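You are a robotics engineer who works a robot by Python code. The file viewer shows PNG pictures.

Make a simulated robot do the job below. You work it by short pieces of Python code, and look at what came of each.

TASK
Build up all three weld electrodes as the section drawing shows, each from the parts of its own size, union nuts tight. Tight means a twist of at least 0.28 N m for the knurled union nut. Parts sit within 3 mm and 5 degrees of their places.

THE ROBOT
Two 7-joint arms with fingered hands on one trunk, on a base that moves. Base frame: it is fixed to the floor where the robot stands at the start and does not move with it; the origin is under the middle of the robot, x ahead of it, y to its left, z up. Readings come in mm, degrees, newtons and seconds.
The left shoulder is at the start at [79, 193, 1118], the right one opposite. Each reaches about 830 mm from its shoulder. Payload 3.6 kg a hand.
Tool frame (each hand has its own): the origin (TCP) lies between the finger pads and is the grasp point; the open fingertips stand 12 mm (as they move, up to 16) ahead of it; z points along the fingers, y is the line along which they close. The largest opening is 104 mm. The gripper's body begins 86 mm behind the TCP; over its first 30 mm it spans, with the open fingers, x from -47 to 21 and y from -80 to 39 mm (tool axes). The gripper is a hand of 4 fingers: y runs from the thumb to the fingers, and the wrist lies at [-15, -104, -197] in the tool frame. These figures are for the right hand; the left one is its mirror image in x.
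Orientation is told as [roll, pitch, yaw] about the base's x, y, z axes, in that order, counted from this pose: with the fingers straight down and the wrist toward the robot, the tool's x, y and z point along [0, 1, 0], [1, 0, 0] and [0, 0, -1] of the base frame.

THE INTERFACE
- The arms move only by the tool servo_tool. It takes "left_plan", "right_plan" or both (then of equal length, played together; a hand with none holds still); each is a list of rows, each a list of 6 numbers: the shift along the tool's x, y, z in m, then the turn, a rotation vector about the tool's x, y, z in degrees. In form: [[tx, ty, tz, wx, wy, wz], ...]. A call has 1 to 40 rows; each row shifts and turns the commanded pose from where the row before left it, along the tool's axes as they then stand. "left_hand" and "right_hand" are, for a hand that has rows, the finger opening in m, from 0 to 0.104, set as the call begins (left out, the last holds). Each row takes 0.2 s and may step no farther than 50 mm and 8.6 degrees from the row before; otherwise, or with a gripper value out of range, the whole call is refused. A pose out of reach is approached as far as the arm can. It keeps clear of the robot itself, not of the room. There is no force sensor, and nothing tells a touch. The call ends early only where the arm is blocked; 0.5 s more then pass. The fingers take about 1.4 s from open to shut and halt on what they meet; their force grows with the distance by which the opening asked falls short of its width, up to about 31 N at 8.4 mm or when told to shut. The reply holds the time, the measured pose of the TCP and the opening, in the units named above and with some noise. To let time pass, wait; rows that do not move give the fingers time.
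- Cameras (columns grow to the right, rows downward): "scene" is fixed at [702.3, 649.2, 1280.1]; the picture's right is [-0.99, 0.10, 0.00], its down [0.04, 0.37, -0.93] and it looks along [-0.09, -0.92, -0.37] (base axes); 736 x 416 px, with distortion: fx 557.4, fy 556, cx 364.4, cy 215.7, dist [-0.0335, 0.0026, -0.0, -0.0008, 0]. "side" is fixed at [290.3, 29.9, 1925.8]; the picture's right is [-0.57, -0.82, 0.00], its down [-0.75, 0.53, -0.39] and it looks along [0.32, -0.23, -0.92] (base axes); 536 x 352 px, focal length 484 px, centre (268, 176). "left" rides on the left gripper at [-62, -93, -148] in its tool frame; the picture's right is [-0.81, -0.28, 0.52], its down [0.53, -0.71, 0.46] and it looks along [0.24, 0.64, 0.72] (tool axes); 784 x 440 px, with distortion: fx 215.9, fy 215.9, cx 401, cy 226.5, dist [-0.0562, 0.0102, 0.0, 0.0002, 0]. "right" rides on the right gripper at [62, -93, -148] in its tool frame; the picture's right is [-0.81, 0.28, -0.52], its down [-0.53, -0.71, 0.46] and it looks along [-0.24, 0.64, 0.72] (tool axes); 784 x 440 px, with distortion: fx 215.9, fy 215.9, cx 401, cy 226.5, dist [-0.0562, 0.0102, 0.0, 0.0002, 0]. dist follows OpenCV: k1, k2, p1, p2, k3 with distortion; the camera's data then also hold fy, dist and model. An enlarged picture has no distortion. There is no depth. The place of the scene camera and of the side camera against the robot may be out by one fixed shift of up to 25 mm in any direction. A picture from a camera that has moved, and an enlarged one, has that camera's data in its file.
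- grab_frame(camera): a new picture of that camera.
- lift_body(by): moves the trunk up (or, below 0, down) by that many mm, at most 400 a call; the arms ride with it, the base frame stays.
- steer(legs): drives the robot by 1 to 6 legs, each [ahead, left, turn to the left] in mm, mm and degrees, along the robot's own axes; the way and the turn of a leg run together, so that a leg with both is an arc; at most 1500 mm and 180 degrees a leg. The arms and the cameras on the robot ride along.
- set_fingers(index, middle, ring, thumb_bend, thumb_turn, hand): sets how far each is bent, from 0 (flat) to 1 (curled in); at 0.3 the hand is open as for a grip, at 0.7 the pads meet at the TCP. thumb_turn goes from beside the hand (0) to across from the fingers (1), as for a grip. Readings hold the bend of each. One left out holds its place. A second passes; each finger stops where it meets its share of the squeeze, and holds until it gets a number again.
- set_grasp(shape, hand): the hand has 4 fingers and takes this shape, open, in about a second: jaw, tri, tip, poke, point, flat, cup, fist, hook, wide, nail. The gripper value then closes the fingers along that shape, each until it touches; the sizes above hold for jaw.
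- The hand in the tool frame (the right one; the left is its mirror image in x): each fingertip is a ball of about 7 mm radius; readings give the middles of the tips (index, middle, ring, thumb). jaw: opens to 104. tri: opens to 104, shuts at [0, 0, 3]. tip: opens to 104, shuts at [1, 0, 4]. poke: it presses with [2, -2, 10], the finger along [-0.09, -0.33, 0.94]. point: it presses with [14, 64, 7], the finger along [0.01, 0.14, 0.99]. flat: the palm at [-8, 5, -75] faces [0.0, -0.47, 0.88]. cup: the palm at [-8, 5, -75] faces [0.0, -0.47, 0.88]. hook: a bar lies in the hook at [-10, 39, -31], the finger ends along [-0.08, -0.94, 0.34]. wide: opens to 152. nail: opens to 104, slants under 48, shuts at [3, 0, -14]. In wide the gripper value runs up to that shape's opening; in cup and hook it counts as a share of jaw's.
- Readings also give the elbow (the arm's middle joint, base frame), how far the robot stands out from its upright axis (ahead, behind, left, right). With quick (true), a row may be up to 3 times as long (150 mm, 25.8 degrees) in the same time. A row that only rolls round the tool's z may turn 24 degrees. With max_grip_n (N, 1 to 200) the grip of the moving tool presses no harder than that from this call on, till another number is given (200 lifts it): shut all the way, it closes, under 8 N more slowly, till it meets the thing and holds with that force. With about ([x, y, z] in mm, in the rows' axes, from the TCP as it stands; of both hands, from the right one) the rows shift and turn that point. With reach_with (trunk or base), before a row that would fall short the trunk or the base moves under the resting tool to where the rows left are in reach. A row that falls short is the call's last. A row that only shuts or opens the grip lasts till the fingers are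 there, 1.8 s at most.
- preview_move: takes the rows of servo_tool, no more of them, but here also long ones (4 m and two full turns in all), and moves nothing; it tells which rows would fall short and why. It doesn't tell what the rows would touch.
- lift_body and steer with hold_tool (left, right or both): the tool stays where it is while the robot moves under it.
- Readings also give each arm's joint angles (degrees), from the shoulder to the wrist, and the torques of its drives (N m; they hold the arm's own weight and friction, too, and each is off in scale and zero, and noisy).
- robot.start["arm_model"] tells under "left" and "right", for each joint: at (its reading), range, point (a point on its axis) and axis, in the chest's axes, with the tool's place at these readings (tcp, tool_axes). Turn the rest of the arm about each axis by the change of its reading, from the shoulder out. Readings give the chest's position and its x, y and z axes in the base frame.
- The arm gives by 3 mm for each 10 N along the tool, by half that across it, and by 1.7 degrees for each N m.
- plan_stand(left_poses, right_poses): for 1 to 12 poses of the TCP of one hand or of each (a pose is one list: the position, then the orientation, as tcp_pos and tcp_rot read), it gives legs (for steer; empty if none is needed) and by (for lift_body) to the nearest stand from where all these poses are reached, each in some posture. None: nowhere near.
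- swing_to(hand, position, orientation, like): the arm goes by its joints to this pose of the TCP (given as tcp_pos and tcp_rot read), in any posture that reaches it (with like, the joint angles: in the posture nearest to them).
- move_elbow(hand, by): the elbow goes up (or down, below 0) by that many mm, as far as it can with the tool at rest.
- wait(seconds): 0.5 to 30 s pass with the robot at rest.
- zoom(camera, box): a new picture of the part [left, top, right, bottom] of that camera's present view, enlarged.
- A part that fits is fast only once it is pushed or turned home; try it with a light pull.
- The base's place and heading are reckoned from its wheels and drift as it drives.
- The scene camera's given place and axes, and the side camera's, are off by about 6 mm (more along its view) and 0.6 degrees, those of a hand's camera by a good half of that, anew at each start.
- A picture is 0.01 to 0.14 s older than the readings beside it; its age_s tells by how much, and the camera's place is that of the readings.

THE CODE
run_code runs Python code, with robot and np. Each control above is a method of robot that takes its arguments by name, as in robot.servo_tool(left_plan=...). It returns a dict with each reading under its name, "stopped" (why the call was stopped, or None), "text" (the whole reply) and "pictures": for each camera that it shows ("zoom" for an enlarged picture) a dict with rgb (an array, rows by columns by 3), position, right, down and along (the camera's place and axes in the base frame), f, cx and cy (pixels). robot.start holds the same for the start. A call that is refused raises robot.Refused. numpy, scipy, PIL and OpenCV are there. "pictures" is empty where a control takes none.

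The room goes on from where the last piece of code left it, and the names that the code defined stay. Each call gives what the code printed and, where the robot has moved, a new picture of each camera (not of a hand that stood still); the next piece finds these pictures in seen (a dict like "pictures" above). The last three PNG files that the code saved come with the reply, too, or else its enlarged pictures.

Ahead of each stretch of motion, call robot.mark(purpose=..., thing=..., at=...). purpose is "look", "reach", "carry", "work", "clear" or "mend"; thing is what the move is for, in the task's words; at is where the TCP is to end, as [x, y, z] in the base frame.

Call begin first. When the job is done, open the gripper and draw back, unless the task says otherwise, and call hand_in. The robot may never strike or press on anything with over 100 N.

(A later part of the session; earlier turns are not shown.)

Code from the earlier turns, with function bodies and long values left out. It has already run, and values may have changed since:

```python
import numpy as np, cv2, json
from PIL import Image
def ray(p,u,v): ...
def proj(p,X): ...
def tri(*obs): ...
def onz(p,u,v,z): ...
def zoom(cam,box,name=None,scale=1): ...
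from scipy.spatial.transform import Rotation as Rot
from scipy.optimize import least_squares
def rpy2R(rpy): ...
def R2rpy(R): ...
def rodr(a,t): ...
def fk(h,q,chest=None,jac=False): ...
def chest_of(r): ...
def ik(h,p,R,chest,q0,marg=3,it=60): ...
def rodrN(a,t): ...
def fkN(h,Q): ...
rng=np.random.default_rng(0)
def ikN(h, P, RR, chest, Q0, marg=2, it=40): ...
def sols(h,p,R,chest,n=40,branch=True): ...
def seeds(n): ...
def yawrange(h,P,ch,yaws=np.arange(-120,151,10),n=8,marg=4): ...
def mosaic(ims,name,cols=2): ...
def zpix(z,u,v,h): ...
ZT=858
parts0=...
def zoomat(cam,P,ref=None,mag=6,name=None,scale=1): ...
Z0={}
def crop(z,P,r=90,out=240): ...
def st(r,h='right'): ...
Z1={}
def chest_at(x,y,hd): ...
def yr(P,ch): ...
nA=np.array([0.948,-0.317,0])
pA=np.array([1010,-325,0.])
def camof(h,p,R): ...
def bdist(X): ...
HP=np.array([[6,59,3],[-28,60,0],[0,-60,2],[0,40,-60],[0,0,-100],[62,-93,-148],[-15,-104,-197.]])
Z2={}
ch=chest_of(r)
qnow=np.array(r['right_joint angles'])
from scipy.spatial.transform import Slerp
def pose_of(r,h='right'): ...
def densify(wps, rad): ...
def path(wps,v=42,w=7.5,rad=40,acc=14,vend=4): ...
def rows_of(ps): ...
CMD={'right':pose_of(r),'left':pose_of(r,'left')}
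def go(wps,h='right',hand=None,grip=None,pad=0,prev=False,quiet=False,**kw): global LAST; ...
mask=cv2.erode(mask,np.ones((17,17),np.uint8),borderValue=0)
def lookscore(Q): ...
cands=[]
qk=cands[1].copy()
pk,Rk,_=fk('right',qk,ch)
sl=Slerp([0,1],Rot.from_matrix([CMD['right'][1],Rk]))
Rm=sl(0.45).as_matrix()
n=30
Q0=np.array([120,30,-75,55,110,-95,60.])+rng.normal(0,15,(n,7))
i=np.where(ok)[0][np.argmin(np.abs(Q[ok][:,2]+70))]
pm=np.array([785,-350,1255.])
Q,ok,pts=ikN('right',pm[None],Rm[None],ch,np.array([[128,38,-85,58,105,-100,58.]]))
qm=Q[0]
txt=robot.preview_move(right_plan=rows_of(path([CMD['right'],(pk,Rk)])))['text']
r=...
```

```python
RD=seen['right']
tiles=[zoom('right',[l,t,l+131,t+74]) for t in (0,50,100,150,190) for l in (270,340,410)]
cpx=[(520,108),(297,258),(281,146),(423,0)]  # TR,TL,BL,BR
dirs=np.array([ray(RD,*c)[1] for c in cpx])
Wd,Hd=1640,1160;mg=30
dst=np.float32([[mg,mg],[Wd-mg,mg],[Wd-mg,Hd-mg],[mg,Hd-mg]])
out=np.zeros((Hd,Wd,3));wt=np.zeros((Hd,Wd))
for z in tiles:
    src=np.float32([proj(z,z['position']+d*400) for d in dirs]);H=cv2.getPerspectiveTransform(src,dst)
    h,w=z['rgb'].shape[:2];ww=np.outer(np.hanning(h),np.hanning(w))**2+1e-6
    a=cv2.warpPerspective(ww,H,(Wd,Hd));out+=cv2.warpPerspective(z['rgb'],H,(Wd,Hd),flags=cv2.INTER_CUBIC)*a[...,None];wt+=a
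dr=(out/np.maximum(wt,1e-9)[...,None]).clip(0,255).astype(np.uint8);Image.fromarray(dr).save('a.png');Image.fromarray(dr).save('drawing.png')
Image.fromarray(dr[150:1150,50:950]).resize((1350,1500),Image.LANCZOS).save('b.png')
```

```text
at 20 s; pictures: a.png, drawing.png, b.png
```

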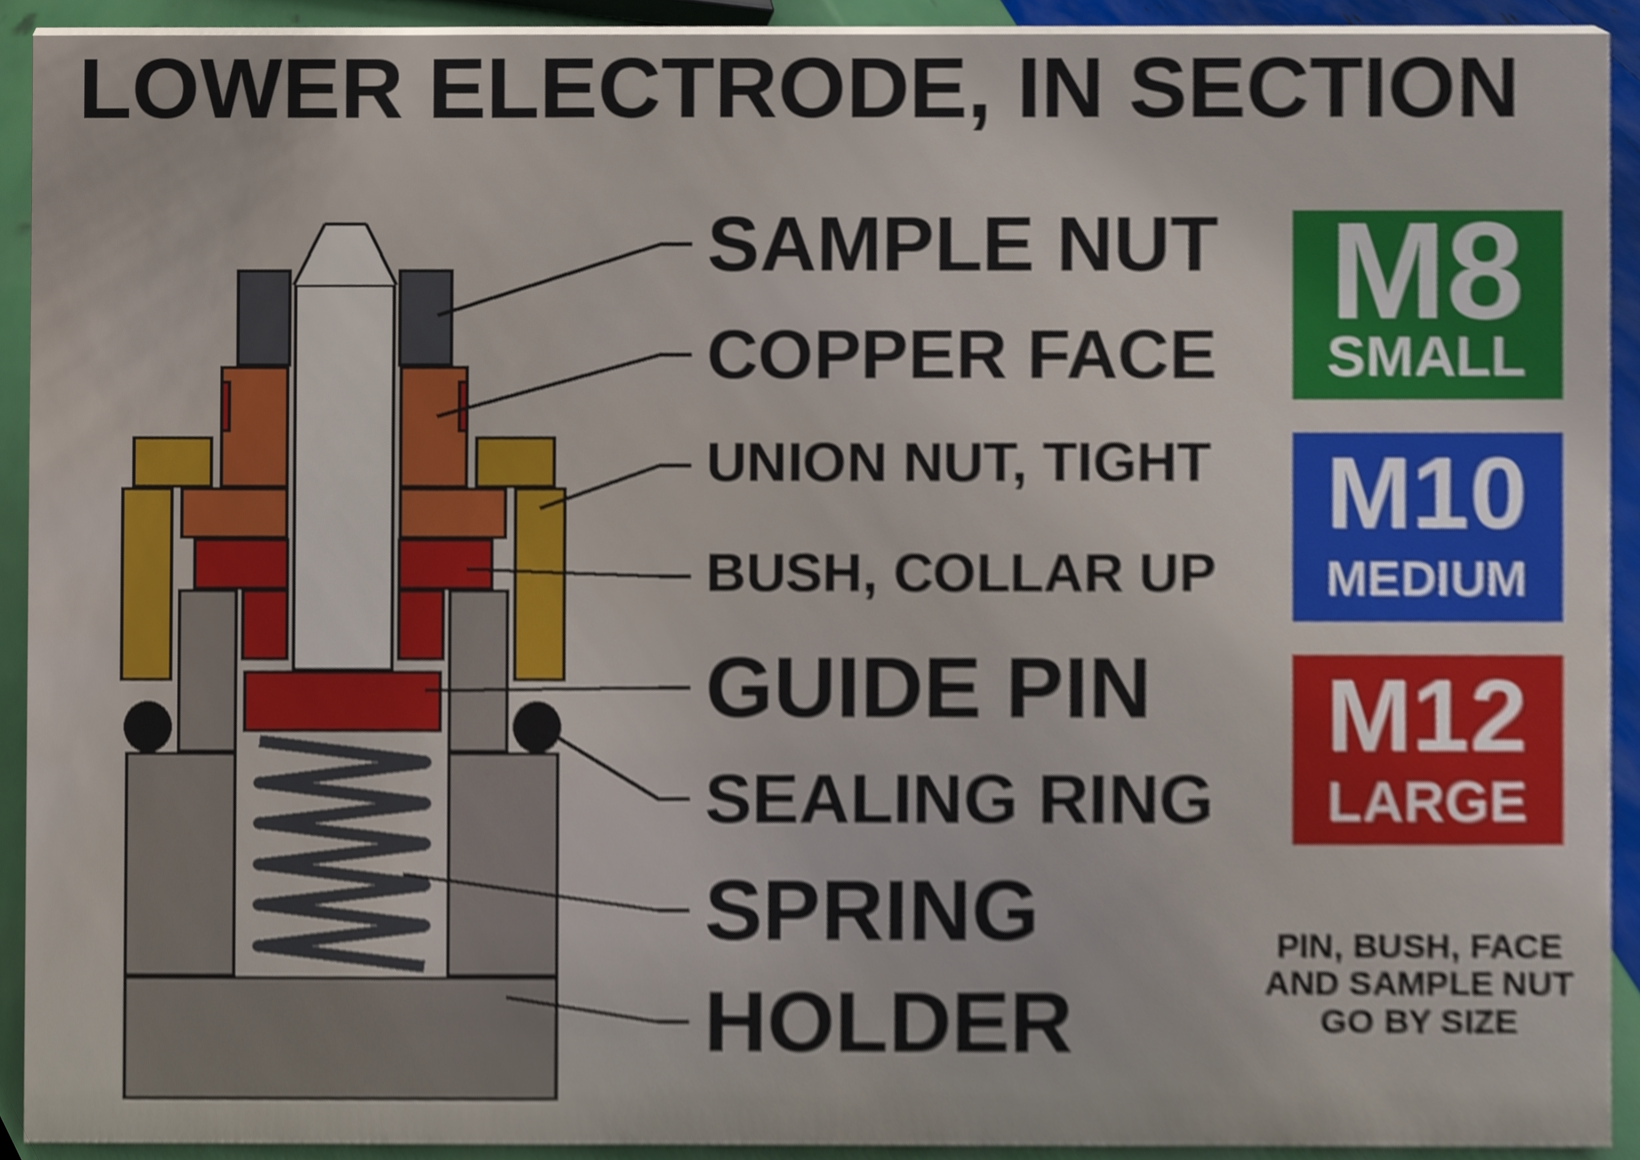

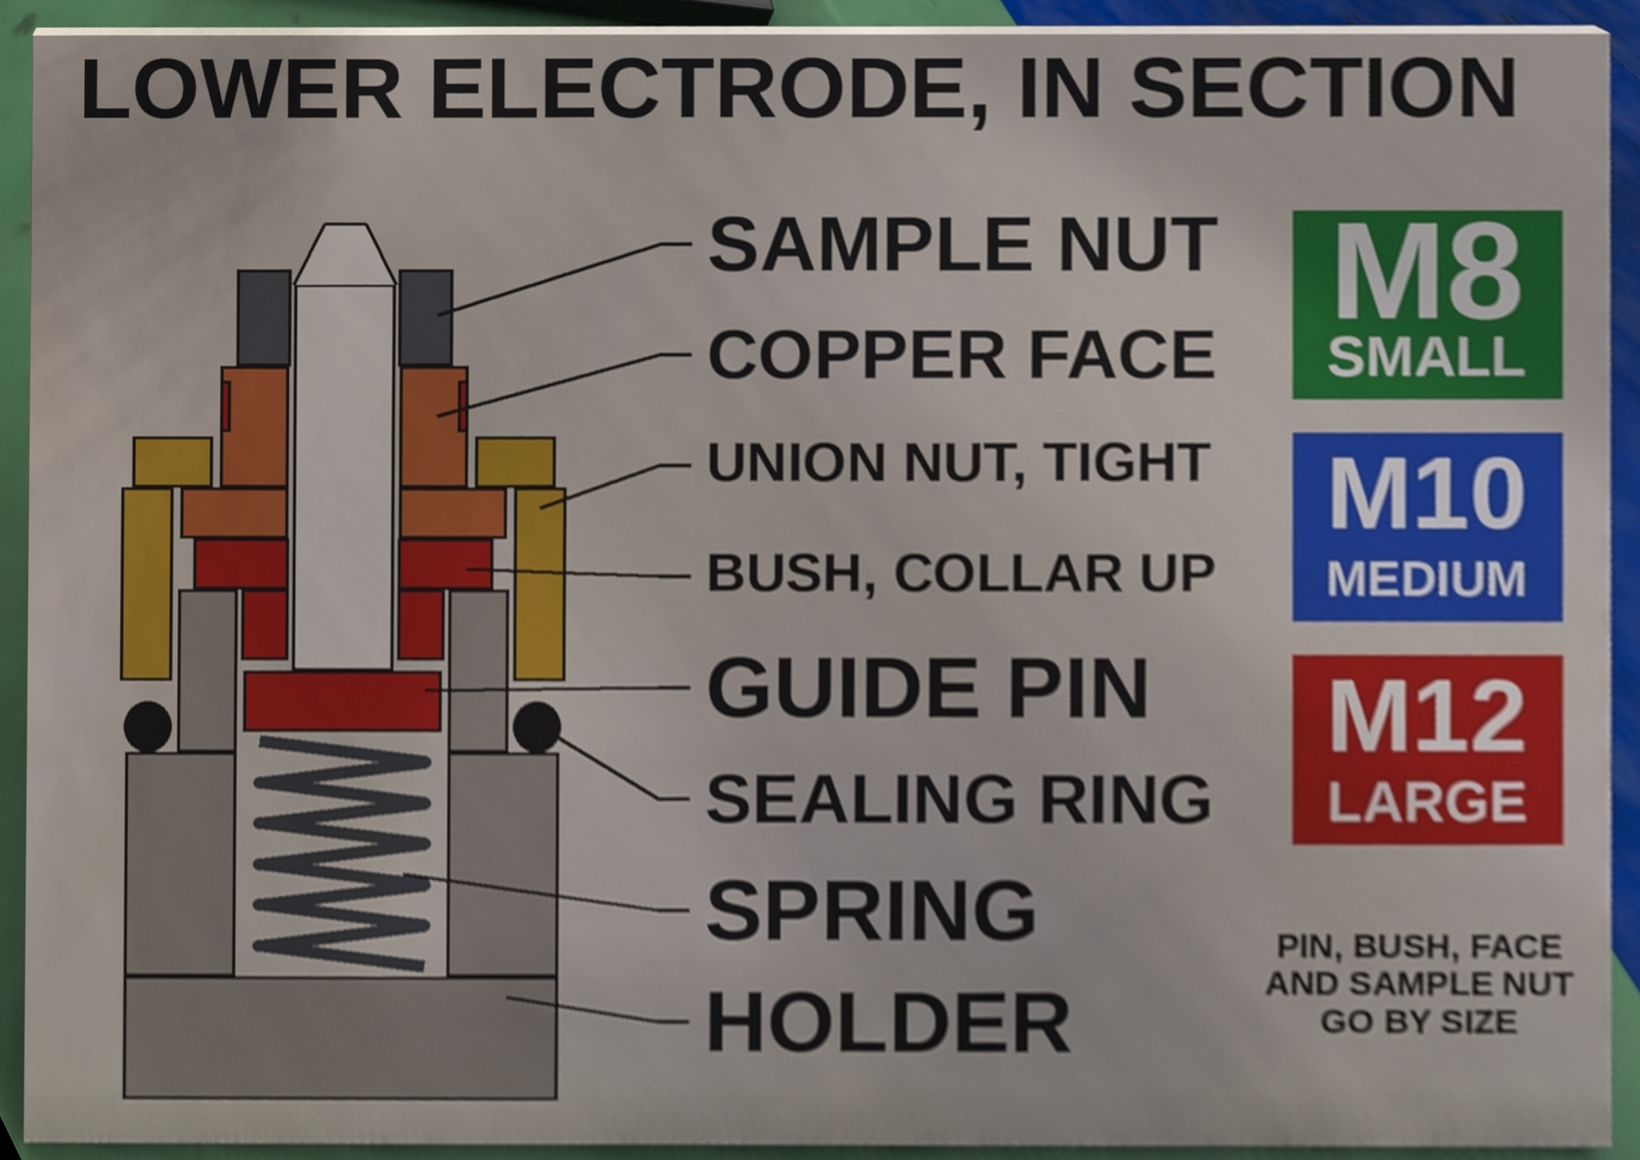

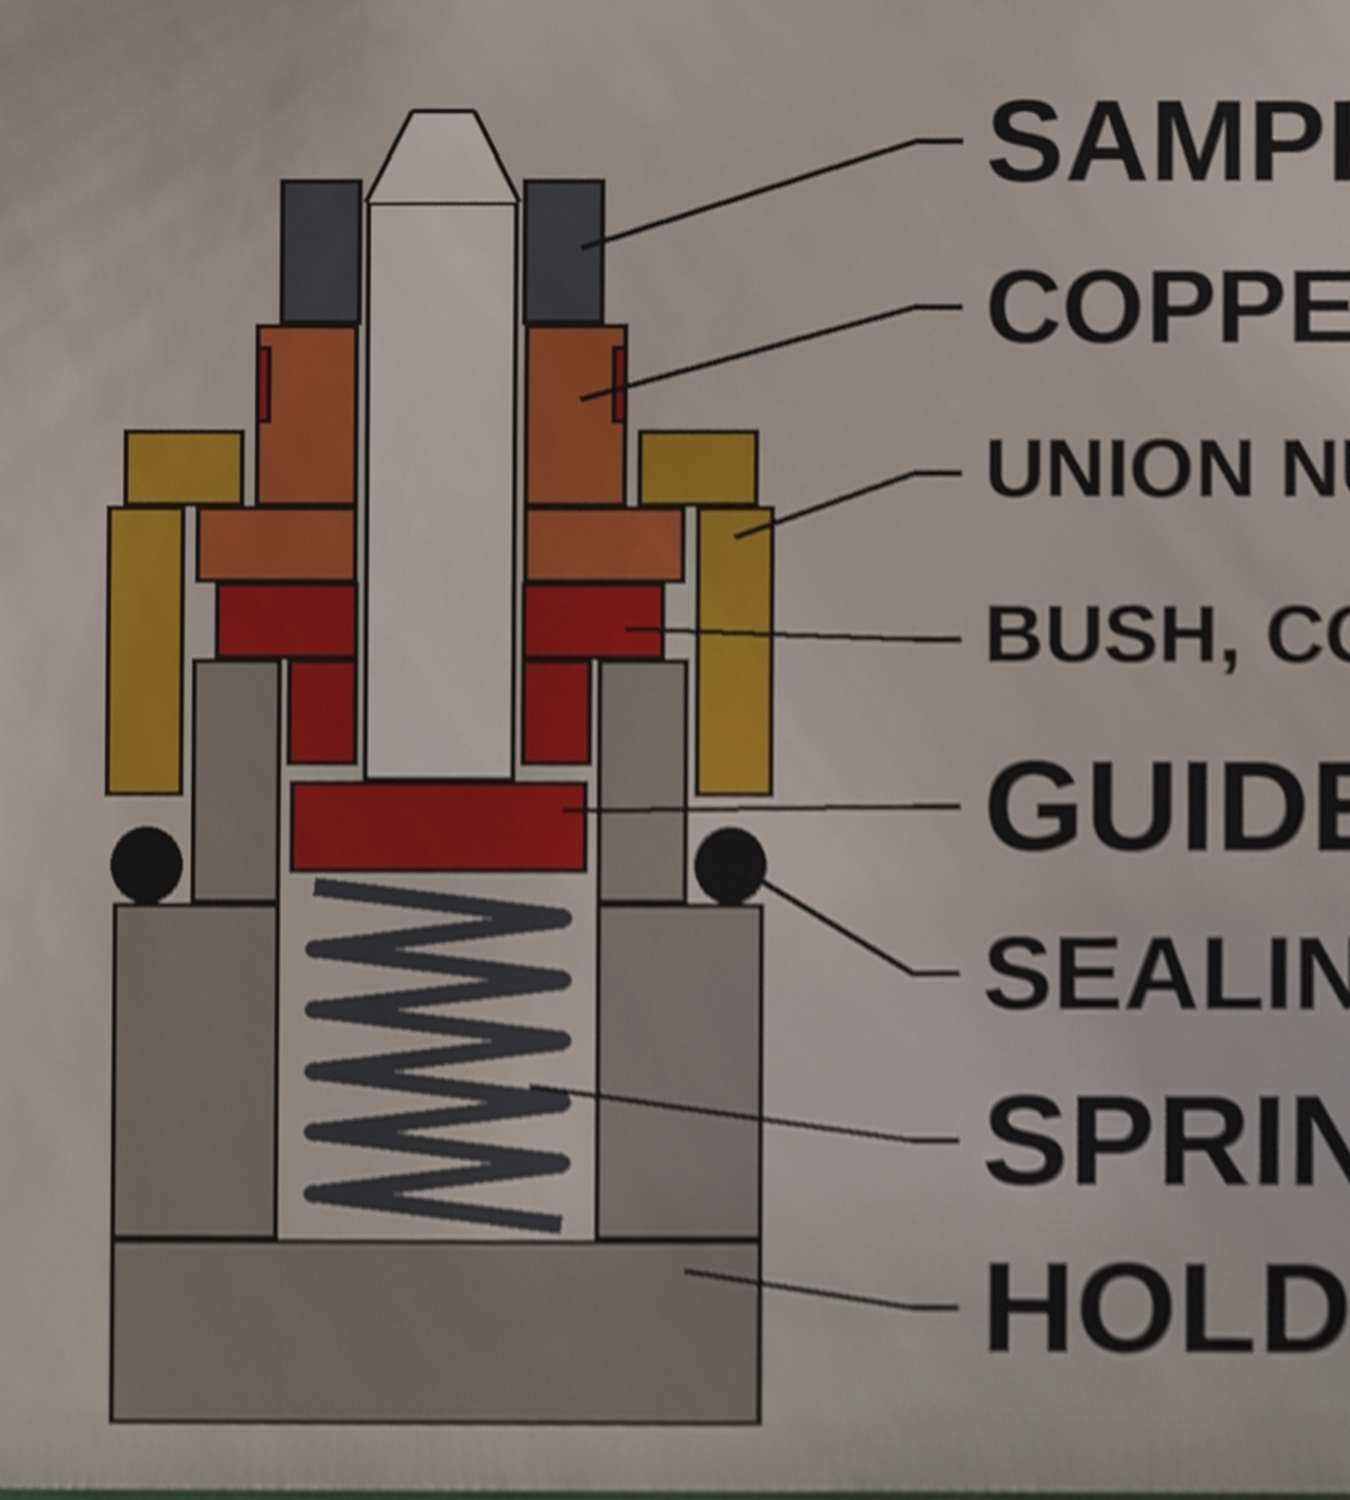

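```python
Z3={}
for k,P in parts0.items():
    u,v=proj(RD,P)
    if 10<u<774 and 8<v<430 and (P-RD['position'])@RD['along']>0 and mask[int(v),int(u)]: Z3['right',k]=zoomat('right',P,RD)
print([k for k in Z3])
from scipy.ndimage import map_coordinates,gaussian_filter
SH={'G':6.6,'B':8.3,'R':10.0};BOSS={'G':18.6,'B':21.4,'R':24.2}
def model(k):
    # annular cylinders (rin,rout,z0,z1), reference height
    if k[:3]=='cap': c=k[3];return [(SH[c]/2+.6,16,0,5),(SH[c]/2+.6,BOSS[c]/2,5,17)],12
    if k[:4]=='bush': c=k[4];return [(SH[c]/2+.6,9.9,0,7),(SH[c]/2+.6,14.7,7,12)],11
    if k[:3]=='pin': c=k[3];return [(0,9.7,0,6),(0,SH[c]/2,6,44)],15
    if k[:3]=='nut': return [(17,22,0,19),(13.1,20.9,19,24)],20
    if k[:3]=='spr': return [(7,9,0,24)],12
    if k[0]=='M': return [(10.6,21.5,-50,-16),(10.6,16.25,-16,0)],-5
    if k[:3]=='hex': a,h,s={'8':(13,6.4,'G'),'10':(17,8,'B'),'12':(19,9.6,'R')}[k[3:]];return [(SH[s]/2+.4,a/2*1.06,0,h)],h*.8
    if k[:2]=='or': return 'torus',0
def edges(k,P,C,ax=(0,0,1),n=72):
    cyl,_=model(k);ax=np.array(ax,float);ax/=np.linalg.norm(ax);e1=np.cross([0,1,0],ax);e1/=np.linalg.norm(e1);Rm=np.array([e1,np.cross(ax,e1),ax]).T
    c=Rm.T@(C-P);th=np.linspace(0,2*np.pi,n,endpoint=False);cs=np.c_[np.cos(th),np.sin(th),0*th];tn=np.c_[-np.sin(th),np.cos(th),0*th]
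    pts=[];tg=[]
    if cyl=='torus':
        Cc=cs*19.3;v=c-Cc;nn=np.cross(tn,v);nn/=np.linalg.norm(nn,axis=1)[:,None]
        X=np.r_[Cc+2.45*nn,Cc-2.45*nn];T=np.r_[tn,tn]
        d=c-X;d/=np.linalg.norm(d,axis=1)[:,None];s=np.r_[np.arange(-45,-1.5,.7),np.arange(1.5,45,.7)];Y=X[:,None]+d[:,None]*s[None,:,None]
        hid=((np.hypot(np.hypot(Y[...,0],Y[...,1])-19.3,Y[...,2]))<2.3).any(1)
        return P+X[~hid]@Rm.T,T[~hid]@Rm.T
    for j,(ri,ro,z0,z1) in enumerate(cyl):
        for rr,zz in ((ro,z0),(ro,z1))+(((ri,z1),) if ri>0 and j==len(cyl)-1 else ()):
            m=max(1,int(round(14/rr)));pts.append((cs*rr+[0,0,zz])[::m]);tg.append(tn[::m])
        a=np.arctan2(c[1],c[0]);b=np.arccos(min(1,ro/np.hypot(c[0],c[1])));zs=np.arange(z0+.5,z1,1.2)
        for t in (a+b,a-b): pts.append(np.c_[0*zs+ro*np.cos(t),0*zs+ro*np.sin(t),zs]);tg.append(np.tile([0,0,1.],(len(zs),1)))
    X=np.concatenate(pts);T=np.concatenate(tg);d=c-X;d/=np.linalg.norm(d,axis=1)[:,None]
    s=np.arange(0.5,60,0.7);Y=X[:,None]+d[:,None]*s[None,:,None];rho=np.hypot(Y[...,0],Y[...,1]);hid=np.zeros(len(X),bool)
    for ri,ro,z0,z1 in cyl: hid|=((rho>ri+.1)&(rho<ro-.1)&(Y[...,2]>z0+.05)&(Y[...,2]<z1-.05)).any(1)
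    return P+X[~hid]@Rm.T,T[~hid]@Rm.T
def grads(z,sig):
    key='g%.1f'%sig
    if key not in z:
        im=np.sqrt(z['rgb'].astype(np.float32)/255)
        z[key]=(np.stack([gaussian_filter(im[...,c],sig,order=(0,1)) for c in range(3)],-1),np.stack([gaussian_filter(im[...,c],sig,order=(1,0)) for c in range(3)],-1))
    return z[key]
def escore(z,uv,nrm,sig):
    gx,gy=grads(z,sig);sh=uv.shape[:-1];u=uv[...,0].astype(np.float32).reshape(-1,sh[-1]);v=uv[...,1].astype(np.float32).reshape(-1,sh[-1])
    a=cv2.remap(gx,u,v,cv2.INTER_LINEAR);b=cv2.remap(gy,u,v,cv2.INTER_LINEAR)
    gn=np.linalg.norm(a*nrm[:,0,None]+b*nrm[:,1,None],axis=-1);gt=np.linalg.norm(-a*nrm[:,1,None]+b*nrm[:,0,None],axis=-1)
    return (np.sqrt(gn*sig+.002)-np.sqrt(gt*sig+.002)).mean(-1).reshape(sh[:-1])
def imedges(z,k,P,ax=(0,0,1)):
    X,T=edges(k,np.array(P,float),z['position'],ax);uv=proj(z,X);t=proj(z,X+T*.1)-uv;t/=np.linalg.norm(t,axis=1)[:,None]+1e-9
    return uv,np.c_[-t[:,1],t[:,0]]
def locate(z,k,P,rad=40,ax=(0,0,1)):
    uv,nr=imedges(z,k,P,ax);off=np.zeros(2);ppm=z['f']/((np.array(P)-z['position'])@z['along']);s0=float(np.clip(round(ppm*0.45,1),1.2,3))
    for rr,stp,sig in ((rad,2,s0+1),(3,.5,s0),(.5,.1,s0)):
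        g=np.arange(-rr,rr+1e-6,stp);D=np.stack(np.meshgrid(g,g),-1).reshape(-1,2)+off
        s=escore(z,uv[None]+D[:,None],nr,sig);off=D[np.argmax(s)]
    ref=np.array(P,float)+np.array(ax)/np.linalg.norm(ax)*model(k)[1]
    return proj(z,ref)+off,off,float(s.max())
def overlay(z,items,center,r=100,out=240):
    u,v=center;s=out/(2*r);M=np.array([[s,0,out/2-u*s],[0,s,out/2-v*s]]);im=cv2.warpAffine(z['rgb'],M,(out,out),flags=cv2.INTER_CUBIC)
    for uv,col in items:
        for a in uv@M[:,:2].T+M[:,2]:
            if np.all(np.abs(a)<3000): cv2.circle(im,(int(a[0]*8),int(a[1]*8)),6,col,-1,cv2.LINE_AA,3)
    return im
PB={k:np.array([P[0],P[1],P[2] if k[0]=='M' else (ZT+10 if k[:2]=='or' else ZT)]) for k,P in parts0.items()}
OBS={}
def measure_set(name,Zs,cam,rad,skip=(),shift=(0,0,0)):
    ims=[]
    for k in PB:
        if (cam,k) not in Zs or k in skip: continue
        z=Zs[cam,k];P=PB[k]+shift;uv,off,s=locate(z,k,P,rad);OBS[name,k]=(z,uv,s)
        ppm=z['f']/((P-z['position'])@z['along'])
        im=overlay(z,[(imedges(z,k,P)[0]+off,(0,255,255))],uv,max(30*ppm,40),200);cv2.putText(im,'%s %.2f'%(k,s),(2,14),0,.5,(255,255,255),1);ims.append(im)
        for kk in [kk for kk in z if kk[0]=='g']: del z[kk]
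    return ims
mosaic(measure_set('side',Z0,'side',14),'a.png',6)
mosaic(measure_set('scene',Z0,'scene',20),'b.png',6)
mosaic(measure_set('R2',Z2,'right',40,('or3','M12'),(-10,5,4)),'c.png',6)
```

```text
[('right', 'hex8'), ('right', 'capG'), ('right', 'bushG'), ('right', 'nutB'), ('right', 'hex10'), ('right', 'spr1')]
at 20 s; pictures: a.png, b.png, c.png
```

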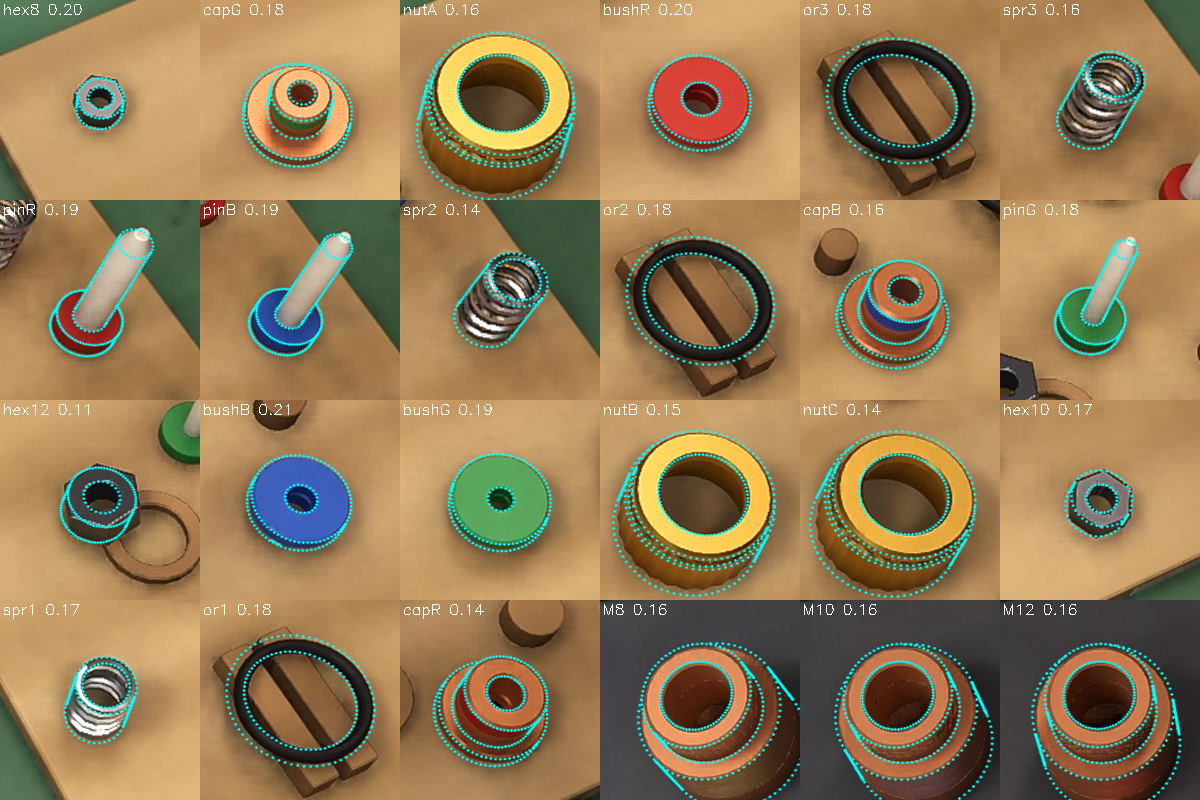

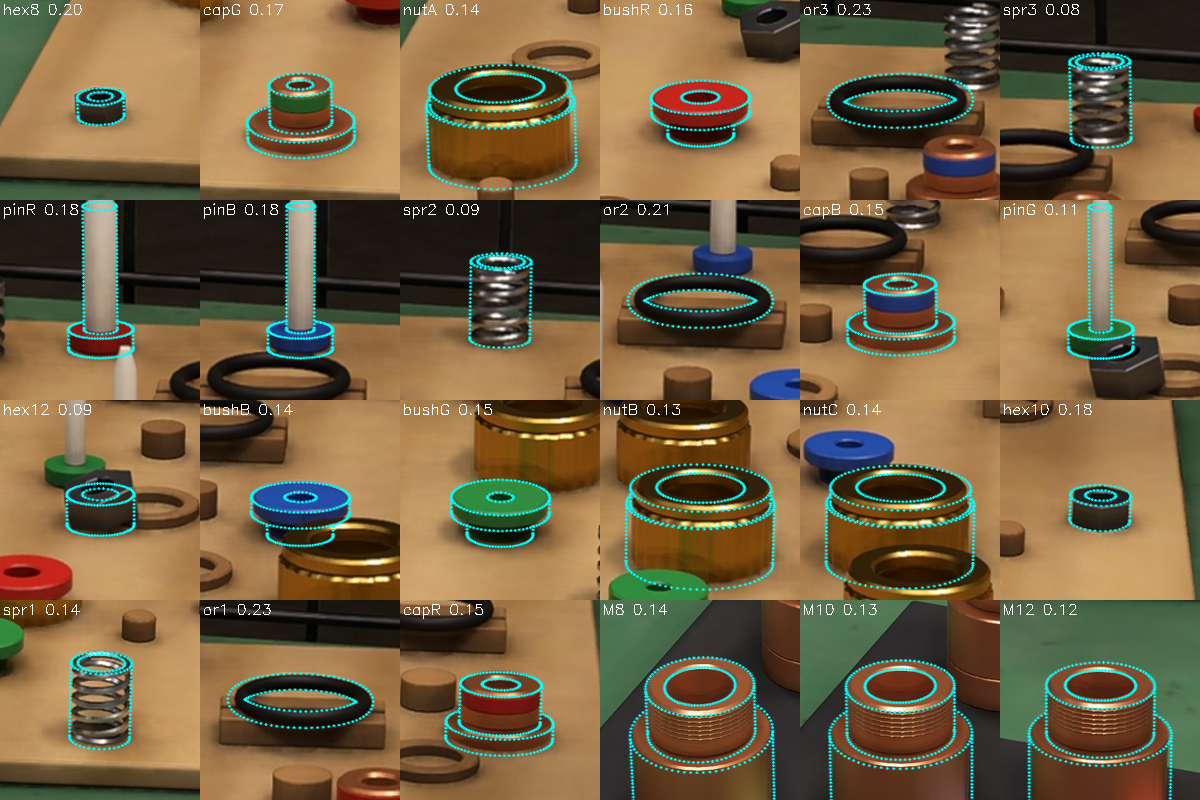

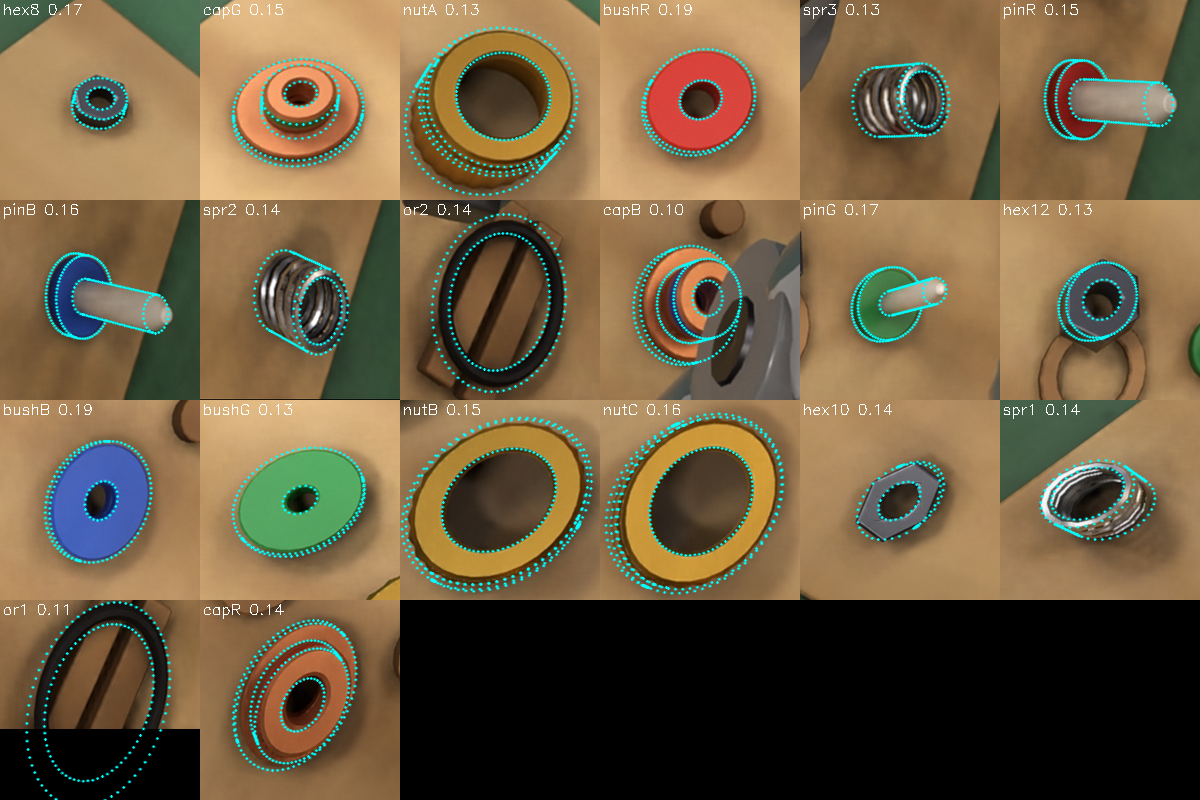

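```python
model0=model;SCL={}
def typ(k): return 'M' if k[0]=='M' else k[:2] if k[:2]=='or' else k[:3]
def model(k):
    cyl,h=model0(k);a,b=SCL.get(typ(k),(1,1))
    if cyl=='torus': return cyl,h
    return [(ri*a,ro*a,z0*b,z1*b) for ri,ro,z0,z1 in cyl],h*b
for k in ('M8','M10','nutA','nutB','capG','capB','bushR','bushG','pinR','pinB','spr1'):
    z,uv,_=OBS['scene',k];best=[]
    o,d=ray(z,*uv);ref=PB[k]+[0,0,model0(k)[1]];P=o+d*np.linalg.norm(ref-o)-[0,0,model0(k)[1]]
    for a in np.arange(.93,1.02,.01):
        for b in np.arange(.9,1.06,.02):
            SCL[typ(k)]=(a,b);best.append((locate(z,k,P,4)[2],a,b))
    best.sort(reverse=True);print(k,np.round(best[0],3).tolist(),np.round(best[1],3).tolist());SCL.pop(typ(k))
z=Z0['scene','M10'];zz=Z2['left','M10']
mosaic([crop(z,PB['M10']-[0,0,20],150,600),crop(zz,PB['M10']-[8,-3,18],130,600)],'a.png')
```

```text
M8 [0.181, 0.97, 0.96] [0.181, 0.97, 0.98]
M10 [0.174, 0.97, 0.98] [0.174, 0.97, 0.96]
nutA [0.171, 0.97, 0.98] [0.171, 0.97, 0.94]
nutB [0.165, 0.96, 0.94] [0.165, 0.96, 0.92]
capG [0.186, 0.97, 0.94] [0.185, 0.97, 0.96]
capB [0.166, 0.97, 0.94] [0.166, 0.98, 0.94]
bushR [0.225, 0.95, 0.9] [0.225, 0.96, 0.9]
bushG [0.208, 0.95, 0.9] [0.207, 0.94, 0.9]
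pinR [0.21, 0.96, 0.98] [0.209, 0.95, 0.98]
pinB [0.225, 0.95, 0.98] [0.224, 0.96, 0.98]
spr1 [0.154, 0.98, 0.98] [0.153, 0.99, 0.98]
at 20 s; pictures: a.png
```

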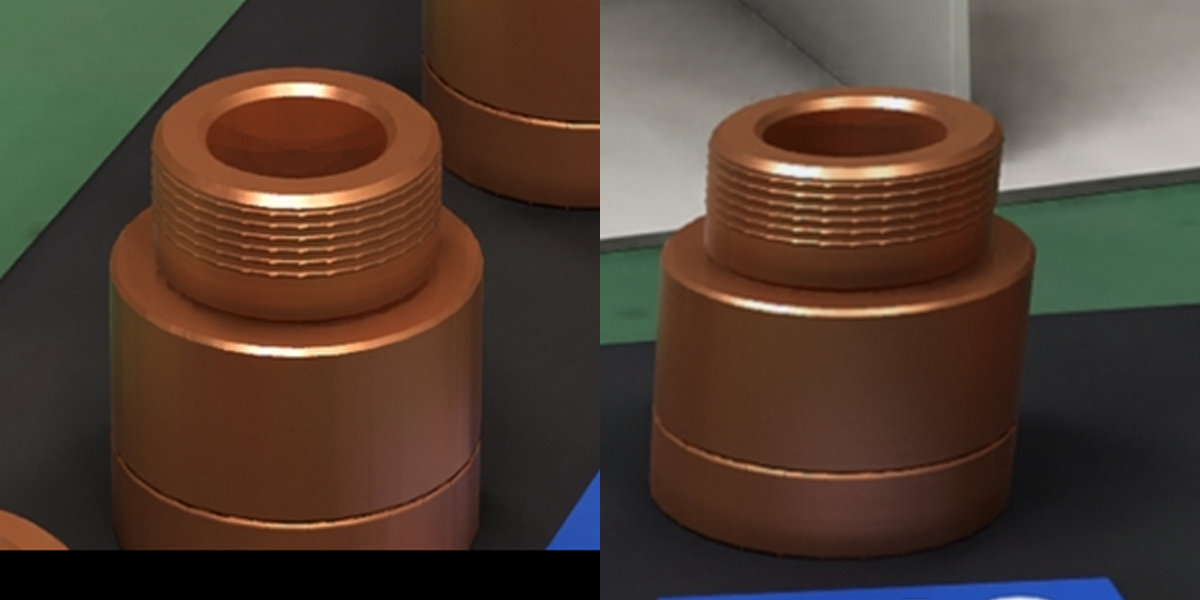

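```python
SH={'G':6.4,'B':8.0,'R':9.6};BOSS={'G':18.1,'B':20.8,'R':23.5}
def model(k):
    if k[:3]=='cap': c=k[3];return [(SH[c]/2+.8,15.5,0.4,4.6),(SH[c]/2+.8,BOSS[c]/2,4.6,16.4)],12
    if k[:4]=='bush': c=k[4];return [(SH[c]/2+.7,9.4,0.4,7.2),(SH[c]/2+.7,14.0,7.2,11.6)],11
    if k[:3]=='pin': c=k[3];return [(0,9.3,0.3,5.7),(0,SH[c]/2,5.7,43.5)],15
    if k[:3]=='nut': return [(16.5,21.25,0.5,18.5),(13.0,20.2,18.5,23.5)],20
    if k[:3]=='spr': return [(7,8.8,0.2,23.7)],12
    if k[0]=='M': return [(10.6,20.9,-49.5,-16.2),(10.6,15.7,-16.2,-0.4)],-5
    if k[:3]=='hex': a,h,s={'8':(13,6.4,'G'),'10':(16.5,8,'B'),'12':(19,9.6,'R')}[k[3:]];return [(SH[s]/2+.4,a/2*1.06,0,h)],h*.8
    if k[:2]=='or': return 'torus',0
import inspect
ORR,ORr=18.6,2.3
_e0=edges
def edges(k,P,C,ax=(0,0,1),n=72):
    if k[:2]!='or': return _e0(k,P,C,ax,n)
    ax=np.array(ax,float);ax/=np.linalg.norm(ax);e1=np.cross([0,1,0],ax);e1/=np.linalg.norm(e1);Rm=np.array([e1,np.cross(ax,e1),ax]).T
    c=Rm.T@(C-P);th=np.linspace(0,2*np.pi,n,endpoint=False);cs=np.c_[np.cos(th),np.sin(th),0*th];tn=np.c_[-np.sin(th),np.cos(th),0*th]
    Cc=cs*ORR;v=c-Cc;nn=np.cross(tn,v);nn/=np.linalg.norm(nn,axis=1)[:,None];X=np.r_[Cc+ORr*nn,Cc-ORr*nn];T=np.r_[tn,tn]
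    d=c-X;d/=np.linalg.norm(d,axis=1)[:,None];s=np.r_[np.arange(-45,-1.5,.7),np.arange(1.5,45,.7)];Y=X[:,None]+d[:,None]*s[None,:,None]
    hid=((np.hypot(np.hypot(Y[...,0],Y[...,1])-ORR,Y[...,2]))<ORr-.15).any(1)
    return P+X[~hid]@Rm.T,T[~hid]@Rm.T
VIEWS={'side':(Z0,'side',0),'scene':(Z0,'scene',0),'R0':(Z0,'right',1),'L0':(Z0,'left',1),'R1':(Z1,'right',1),'L1':(Z1,'left',1),'R2':(Z2,'right',0),'L2':(Z2,'left',0),'R3':(Z3,'right',0)}
def freeview(cam,Zs,k):
    z=Zs[cam,k]
    if cam in('side','scene'): return True
    b=dict(z);b.update(f=215.9,fy=215.9,cx=401,cy=226.5,dist=np.array([-0.0562,0.0102,0,0.0002,0]));u,v=proj(b,PB[k]+[0,0,model(k)[1]])
    if not(14<u<770 and 14<v<426): return False
    if cam=='left': u=802-u
    return bool(mask[int(v),int(np.clip(u,0,783))]) or (cam=='left' and u>783)
OBS={};allims=[]
for name,(Zs,cam,pre) in VIEWS.items():
    skip=[k for k in PB if (cam,k) in Zs and not freeview(cam,Zs,k)]+['hex12']
    ims=measure_set(name,Zs,cam,16 if cam in('side','scene') else 44,skip,(0,0,0) if cam in('side','scene') else (-10,5,4))
    if name in('R0','L0','R1','L1','L2','R3'): allims+=[cv2.resize(i,(130,130),interpolation=cv2.INTER_AREA) for i in ims]
    print(name,[(k,round(OBS[n,k][2],2)) for n,k in OBS if n==name])
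mosaic(allims,'a.png',12)
```

```text
side [('hex8', 0.2), ('capG', 0.22), ('nutA', 0.19), ('bushR', 0.22), ('or3', 0.29), ('spr3', 0.17), ('pinR', 0.21), ('pinB', 0.22), ('spr2', 0.15), ('or2', 0.3), ('capB', 0.17), ('pinG', 0.18), ('bushB', 0.24), ('bushG', 0.22), ('nutB', 0.19), ('nutC', 0.17), ('hex10', 0.17), ('spr1', 0.19), ('or1', 0.29), ('capR', 0.16), ('M8', 0.21), ('M10', 0.2), ('M12', 0.2)]
scene [('hex8', 0.2), ('capG', 0.19), ('nutA', 0.17), ('bushR', 0.22), ('or3', 0.27), ('spr3', 0.09), ('pinR', 0.21), ('pinB', 0.23), ('spr2', 0.1), ('or2', 0.26), ('capB', 0.17), ('pinG', 0.12), ('bushB', 0.17), ('bushG', 0.21), ('nutB', 0.16), ('nutC', 0.17), ('hex10', 0.2), ('spr1', 0.15), ('or1', 0.28), ('capR', 0.17), ('M8', 0.17), ('M10', 0.16), ('M12', 0.15)]
R0 [('hex8', 0.21), ('capG', 0.18), ('nutA', 0.17), ('bushG', 0.21), ('nutB', 0.16), ('hex10', 0.15), ('spr1', 0.15), ('M10', 0.18), ('M12', 0.19)]
L0 [('hex8', 0.17), ('capG', 0.18), ('nutA', 0.17), ('bushR', 0.2), ('capB', 0.15), ('pinG', 0.15), ('bushG', 0.2), ('nutB', 0.16), ('nutC', 0.12), ('hex10', 0.13), ('spr1', 0.16), ('M10', 0.18), ('M12', 0.18)]
R1 [('hex8', 0.21), ('capG', 0.18), ('bushR', 0.21), ('bushG', 0.22), ('nutB', 0.16), ('nutC', 0.18), ('hex10', 0.15), ('spr1', 0.15), ('M8', 0.17), ('M10', 0.19), ('M12', 0.19)]
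L1 [('hex8', 0.17), ('capG', 0.2), ('nutA', 0.16), ('bushR', 0.19), ('or3', 0.27), ('capB', 0.16), ('pinG', 0.16), ('bushB', 0.2), ('bushG', 0.19), ('nutB', 0.15), ('nutC', 0.15), ('hex10', 0.14), ('spr1', 0.18), ('M10', 0.22), ('M12', 0.19)]
R2 [('hex8', 0.17), ('capG', 0.18), ('nutA', 0.17), ('bushR', 0.22), ('pinR', 0.17), ('pinB', 0.18), ('spr2', 0.15), ('or2', 0.22), ('pinG', 0.17), ('bushB', 0.24), ('bushG', 0.23), ('nutB', 0.17), ('nutC', 0.17), ('hex10', 0.15), ('spr1', 0.16), ('capR', 0.16), ('M12', 0.2)]
L2 [('hex8', 0.2), ('capG', 0.18), ('nutA', 0.19), ('bushR', 0.22), ('bushG', 0.18), ('spr1', 0.09), ('M8', 0.17), ('M10', 0.16), ('M12', 0.15)]
R3 [('capG', 0.13), ('bushG', 0.15), ('nutB', 0.14), ('hex10', 0.16), ('spr1', 0.11)]
at 20 s; pictures: a.png
```

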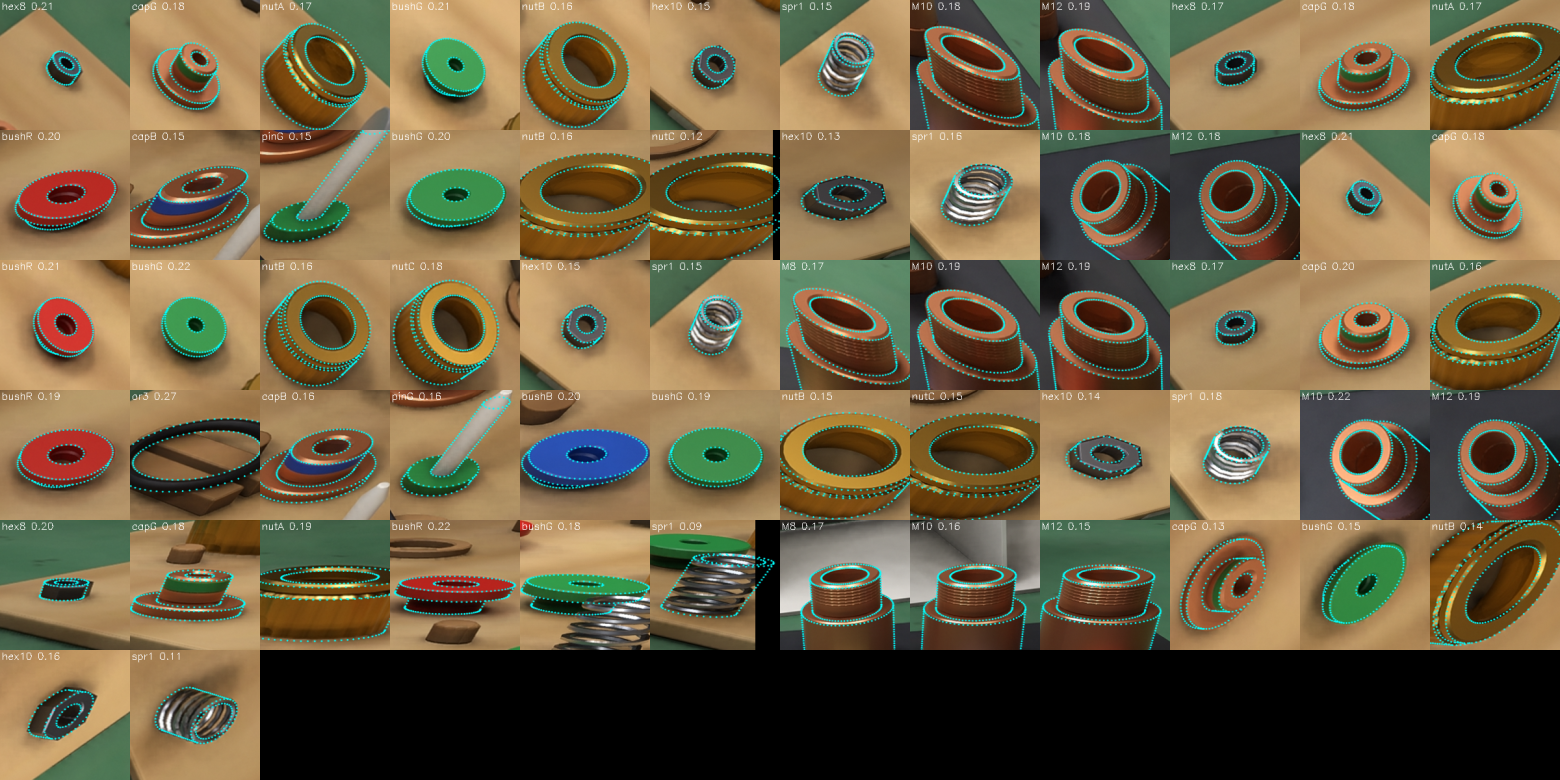

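```python
def camR(z): return np.array([z['right'],z['down'],z['along']]).T
def avgpose(zs):
    return np.mean([z['position'] for z in zs],0),Rot.from_matrix([camR(z) for z in zs]).mean().as_matrix()
VP={}
for name,(Zs,cam,pre) in VIEWS.items():
    zs=[z for (c,k),z in Zs.items() if c==cam];VP[name]=(cam,pre)+avgpose(zs)
    print(name,len(zs),np.std([z['position'] for z in zs],0).round(2).tolist(),(np.std([z['along'] for z in zs],0)*57.3).round(3).tolist())
OB=[]
for (n,k),(z,uv,s) in OBS.items():
    if (n,k) in (('L2','spr1'),('R3','spr1')): continue
    OB.append((n,k,(uv[0]-z['cx'])/z['f'],(uv[1]-z['cy'])/z.get('fy',z['f']),0.5 if k[:3] in('spr','hex') else 0.25))
KEYS=[k for k in PB if k!='hex12'];CAMS=['side','scene','right','left'];EXTRA=[]
def rv(w): return Rot.from_rotvec(np.radians(w)).as_matrix()
def unpack(x):
    i=2*len(KEYS);xy=x[:i].reshape(-1,2);zt,zo,zh=x[i:i+3];i+=3
    P={k:np.r_[xy[j],zh if k[0]=='M' else zo if k[:2]=='or' else zt] for j,k in enumerate(KEYS)}
    cc={c:x[i+6*j:i+6*j+6] for j,c in enumerate(CAMS)};i+=24;dr=x[i:i+3];i+=3
    vn={n:x[i+6*j:i+6*j+6] for j,n in enumerate(VP)}
    return P,cc,dr,vn
def vpose(n,cc,dr,vn):
    cam,pre,p,R=VP[n];p=p+R@cc[cam][:3];R=R@rv(cc[cam][3:])
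    p=p+vn[n][:3];R=rv(vn[n][3:])@R
    if pre: D=rv([0,0,dr[2]]);p=D@p+[dr[0],dr[1],0];R=D@R
    return p,R
def resid(x,detail=False):
    P,cc,dr,vn=unpack(x);vp={n:vpose(n,cc,dr,vn) for n in VP};out=[]
    for n,k,a,b,sg in OB:
        p,R=vp[n];c=R.T@(P[k]+[0,0,model(k)[1]]-p);d=np.array([a,b,1]);d/=np.linalg.norm(d)
        e=c-d*(c@d);out.append(e/sg)
    if detail: return out
    out=list(np.ravel(out))
    for c in CAMS: out+=list(cc[c][:3]/(15 if c in('side','scene') else 2.5))+list(cc[c][3:]/(.6 if c in('side','scene') else .35))
    out+=[dr[0]/5,dr[1]/5,dr[2]/.5]
    for n in VP: s=0.01 if n in('side','scene') else 1;out+=list(vn[n][:3]/(.5*s))+list(vn[n][3:]/(.1*s))
    for f in EXTRA: out+=list(f(P,cc,dr,vn))
    return np.array(out)
def BA(x0=None,show=True):
    global XB,PW,CC,DR,VN
    n=2*len(KEYS)+3+24+3+6*len(VP)
    if x0 is None: x0=np.r_[np.ravel([PB[k][:2] for k in KEYS]),858,868,926]
    x0=np.r_[x0,np.zeros(n-len(x0))]
    s=least_squares(resid,x0,loss='soft_l1',f_scale=2);XB=s.x;PW,CC,DR,VN=unpack(XB)
    sd_=np.sqrt(np.diag(np.linalg.inv(s.jac.T@s.jac)))
    if show:
        e=resid(XB,True)
        for nn in VP: print(nn,'rms',np.sqrt(np.mean([np.sum((ee*o[4])**2) for ee,o in zip(e,OB) if o[0]==nn] or [0])).round(2),'view',VN[nn][:3].round(1),VN[nn][3:].round(2).tolist())
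        for c in CAMS: print(c,CC[c][:3].round(1),CC[c][3:].round(2).tolist())
        print('drift',DR.round(2).tolist(),'sd',sd_[:2].round(2).tolist(),sd_[2*len(KEYS):2*len(KEYS)+3].round(2).tolist())
        print({k:PW[k].round(1).tolist() for k in KEYS})
BA()
```

```text
side 24 [0.0, 0.0, 0.0] [0.0, 0.0, 0.0]
scene 24 [0.0, 0.0, 0.0] [0.0, 0.0, 0.0]
R0 23 [0.0, 0.0, 0.0] [0.0, 0.0, 0.0]
L0 15 [0.0, 0.0, 0.0] [0.0, 0.0, 0.0]
R1 24 [0.0, 0.0, 0.0] [0.0, 0.0, 0.0]
L1 17 [0.0, 0.0, 0.0] [0.0, 0.0, 0.0]
R2 22 [0.0, 0.0, 0.0] [0.0, 0.0, 0.0]
L2 10 [0.0, 0.0, 0.0] [0.0, 0.0, 0.0]
R3 6 [0.0, 0.0, 0.0] [0.0, 0.0, 0.0]
side rms 0.27 view [-0.  0.  0.] [-0.0, 0.0, -0.0]
scene rms 0.31 view [0. 0. 0.] [-0.0, 0.0, -0.0]
R0 rms 0.43 view [-0.2 -0.   0.2] [-0.0, 0.02, 0.04]
L0 rms 0.23 view [ 0.3 -0.   0. ] [0.1, -0.0, 0.05]
R1 rms 0.25 view [-0.   0.2  0.1] [-0.0, -0.03, -0.02]
L1 rms 0.18 view [-0.1 -0.2  0.5] [-0.11, -0.06, -0.01]
R2 rms 0.29 view [ 0.2  0.  -0.2] [0.02, -0.04, 0.0]
L2 rms 0.38 view [ 0.  -0.1 -0.5] [0.02, 0.05, -0.03]
R3 rms 0.29 view [-0.2  0.  -0. ] [0.05, 0.04, -0.03]
side [ -9.9   4.2 -12.3] [0.02, 0.37, -0.03]
scene [ -1.5   1.7 -16.6] [0.14, 0.29, -0.59]
right [1.  0.2 1.5] [-0.09, -0.07, 0.35]
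left [-0.5 -1.1 -0.2] [-0.24, -0.19, -0.24]
drift [2.99, -2.82, 0.09] sd [1.38, 1.19] [1.23, 1.26, 1.23]
{'hex8': [736.3, -386.7, 860.2], 'capG': [655.8, -381.4, 860.2], 'nutA': [696.7, -496.5, 860.2], 'bushR': [622.5, -484.2, 860.2], 'or3': [654.8, -707.7, 871.6], 'spr3': [628.9, -762.2, 860.2], 'pinR': [590.8, -768.4, 860.2], 'pinB': [542.0, -760.7, 860.2], 'spr2': [489.4, -754.9, 860.2], 'or2': [555.9, -690.3, 871.6], 'capB': [639.4, -643.3, 860.2], 'pinG': [597.7, -599.7, 860.2], 'bushB': [537.0, -604.7, 860.2], 'bushG': [556.7, -399.1, 860.2], 'nutB': [536.4, -452.1, 860.2], 'nutC': [531.8, -526.9, 860.2], 'hex10': [468.1, -443.4, 860.2], 'spr1': [526.8, -340.2, 860.2], 'or1': [457.1, -673.0, 871.6], 'capR': [451.9, -577.1, 860.2], 'M8': [698.0, 96.6, 929.3], 'M10': [653.9, 6.6, 929.3], 'M12': [609.8, -83.3, 929.3]}
at 20 s; pictures: none, as the robot has not moved
```

```python
robot.mark(purpose='reach',thing='spring',at=[527,-340,884])
r=robot.set_grasp(shape='tri',hand='right');print(r['right_fingertips'],r['right_bend'],r['right_finger_gap'])
for yaw in (20,40,60):
    ps=go([([790,-320,1240],Rm),([560,-340,1020],yaw),([527,-340,930],yaw),([527,-340,884],yaw)],prev=True,rad=100)
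    print(yaw,'clr',min(bdist(p+HP@R.T).min() for p,R in ps).round())
```

```text
[[7.9, 58.1, 3.2], [-9.2, 58.6, 3.9], [-25.7, -7.3, -51.3], [-0.4, -60.1, 2.3]] [0.31, 0.3, 0.93, 0.3, 0.97] 102.1
25 rows; right hand would fall short: row 18, 19, 20, 21, 22, 23, 24 (row 18: joint 4 at its end (1 is at the shoulder); short by 10.0 mm and 2.0 degrees; the last pose is in reach with the trunk moved by 50.0 mm; with reach_with the robot looks for a place from which the rows are in reach)
right fingertips at the last pose, as now bent (base frame): [[579.0, -313.0, 881.0], [586.0, -329.0, 880.0], [529.0, -367.0, 935.0], [471.0, -361.0, 881.0]]
20 clr 95.0
27 rows; right hand would fall short: row 22, 23, 24 (row 22: joint 4 at its end (1 is at the shoulder); short by 29.0 mm and 4.0 degrees; another posture of the arm reaches the last pose; with reach_with the robot looks for a place from which the rows are in reach)
right fingertips at the last pose, as now bent (base frame): [[567.0, -297.0, 881.0], [578.0, -309.0, 880.0], [538.0, -364.0, 936.0], [482.0, -379.0, 882.0]]
40 clr 95.0
30 rows; every row is in reach
right fingertips at the last pose, as now bent (base frame): [[549.0, -286.0, 881.0], [565.0, -294.0, 880.0], [545.0, -359.0, 936.0], [498.0, -393.0, 882.0]]
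60 clr 95.0
at 21 s; pictures: scene, side
```

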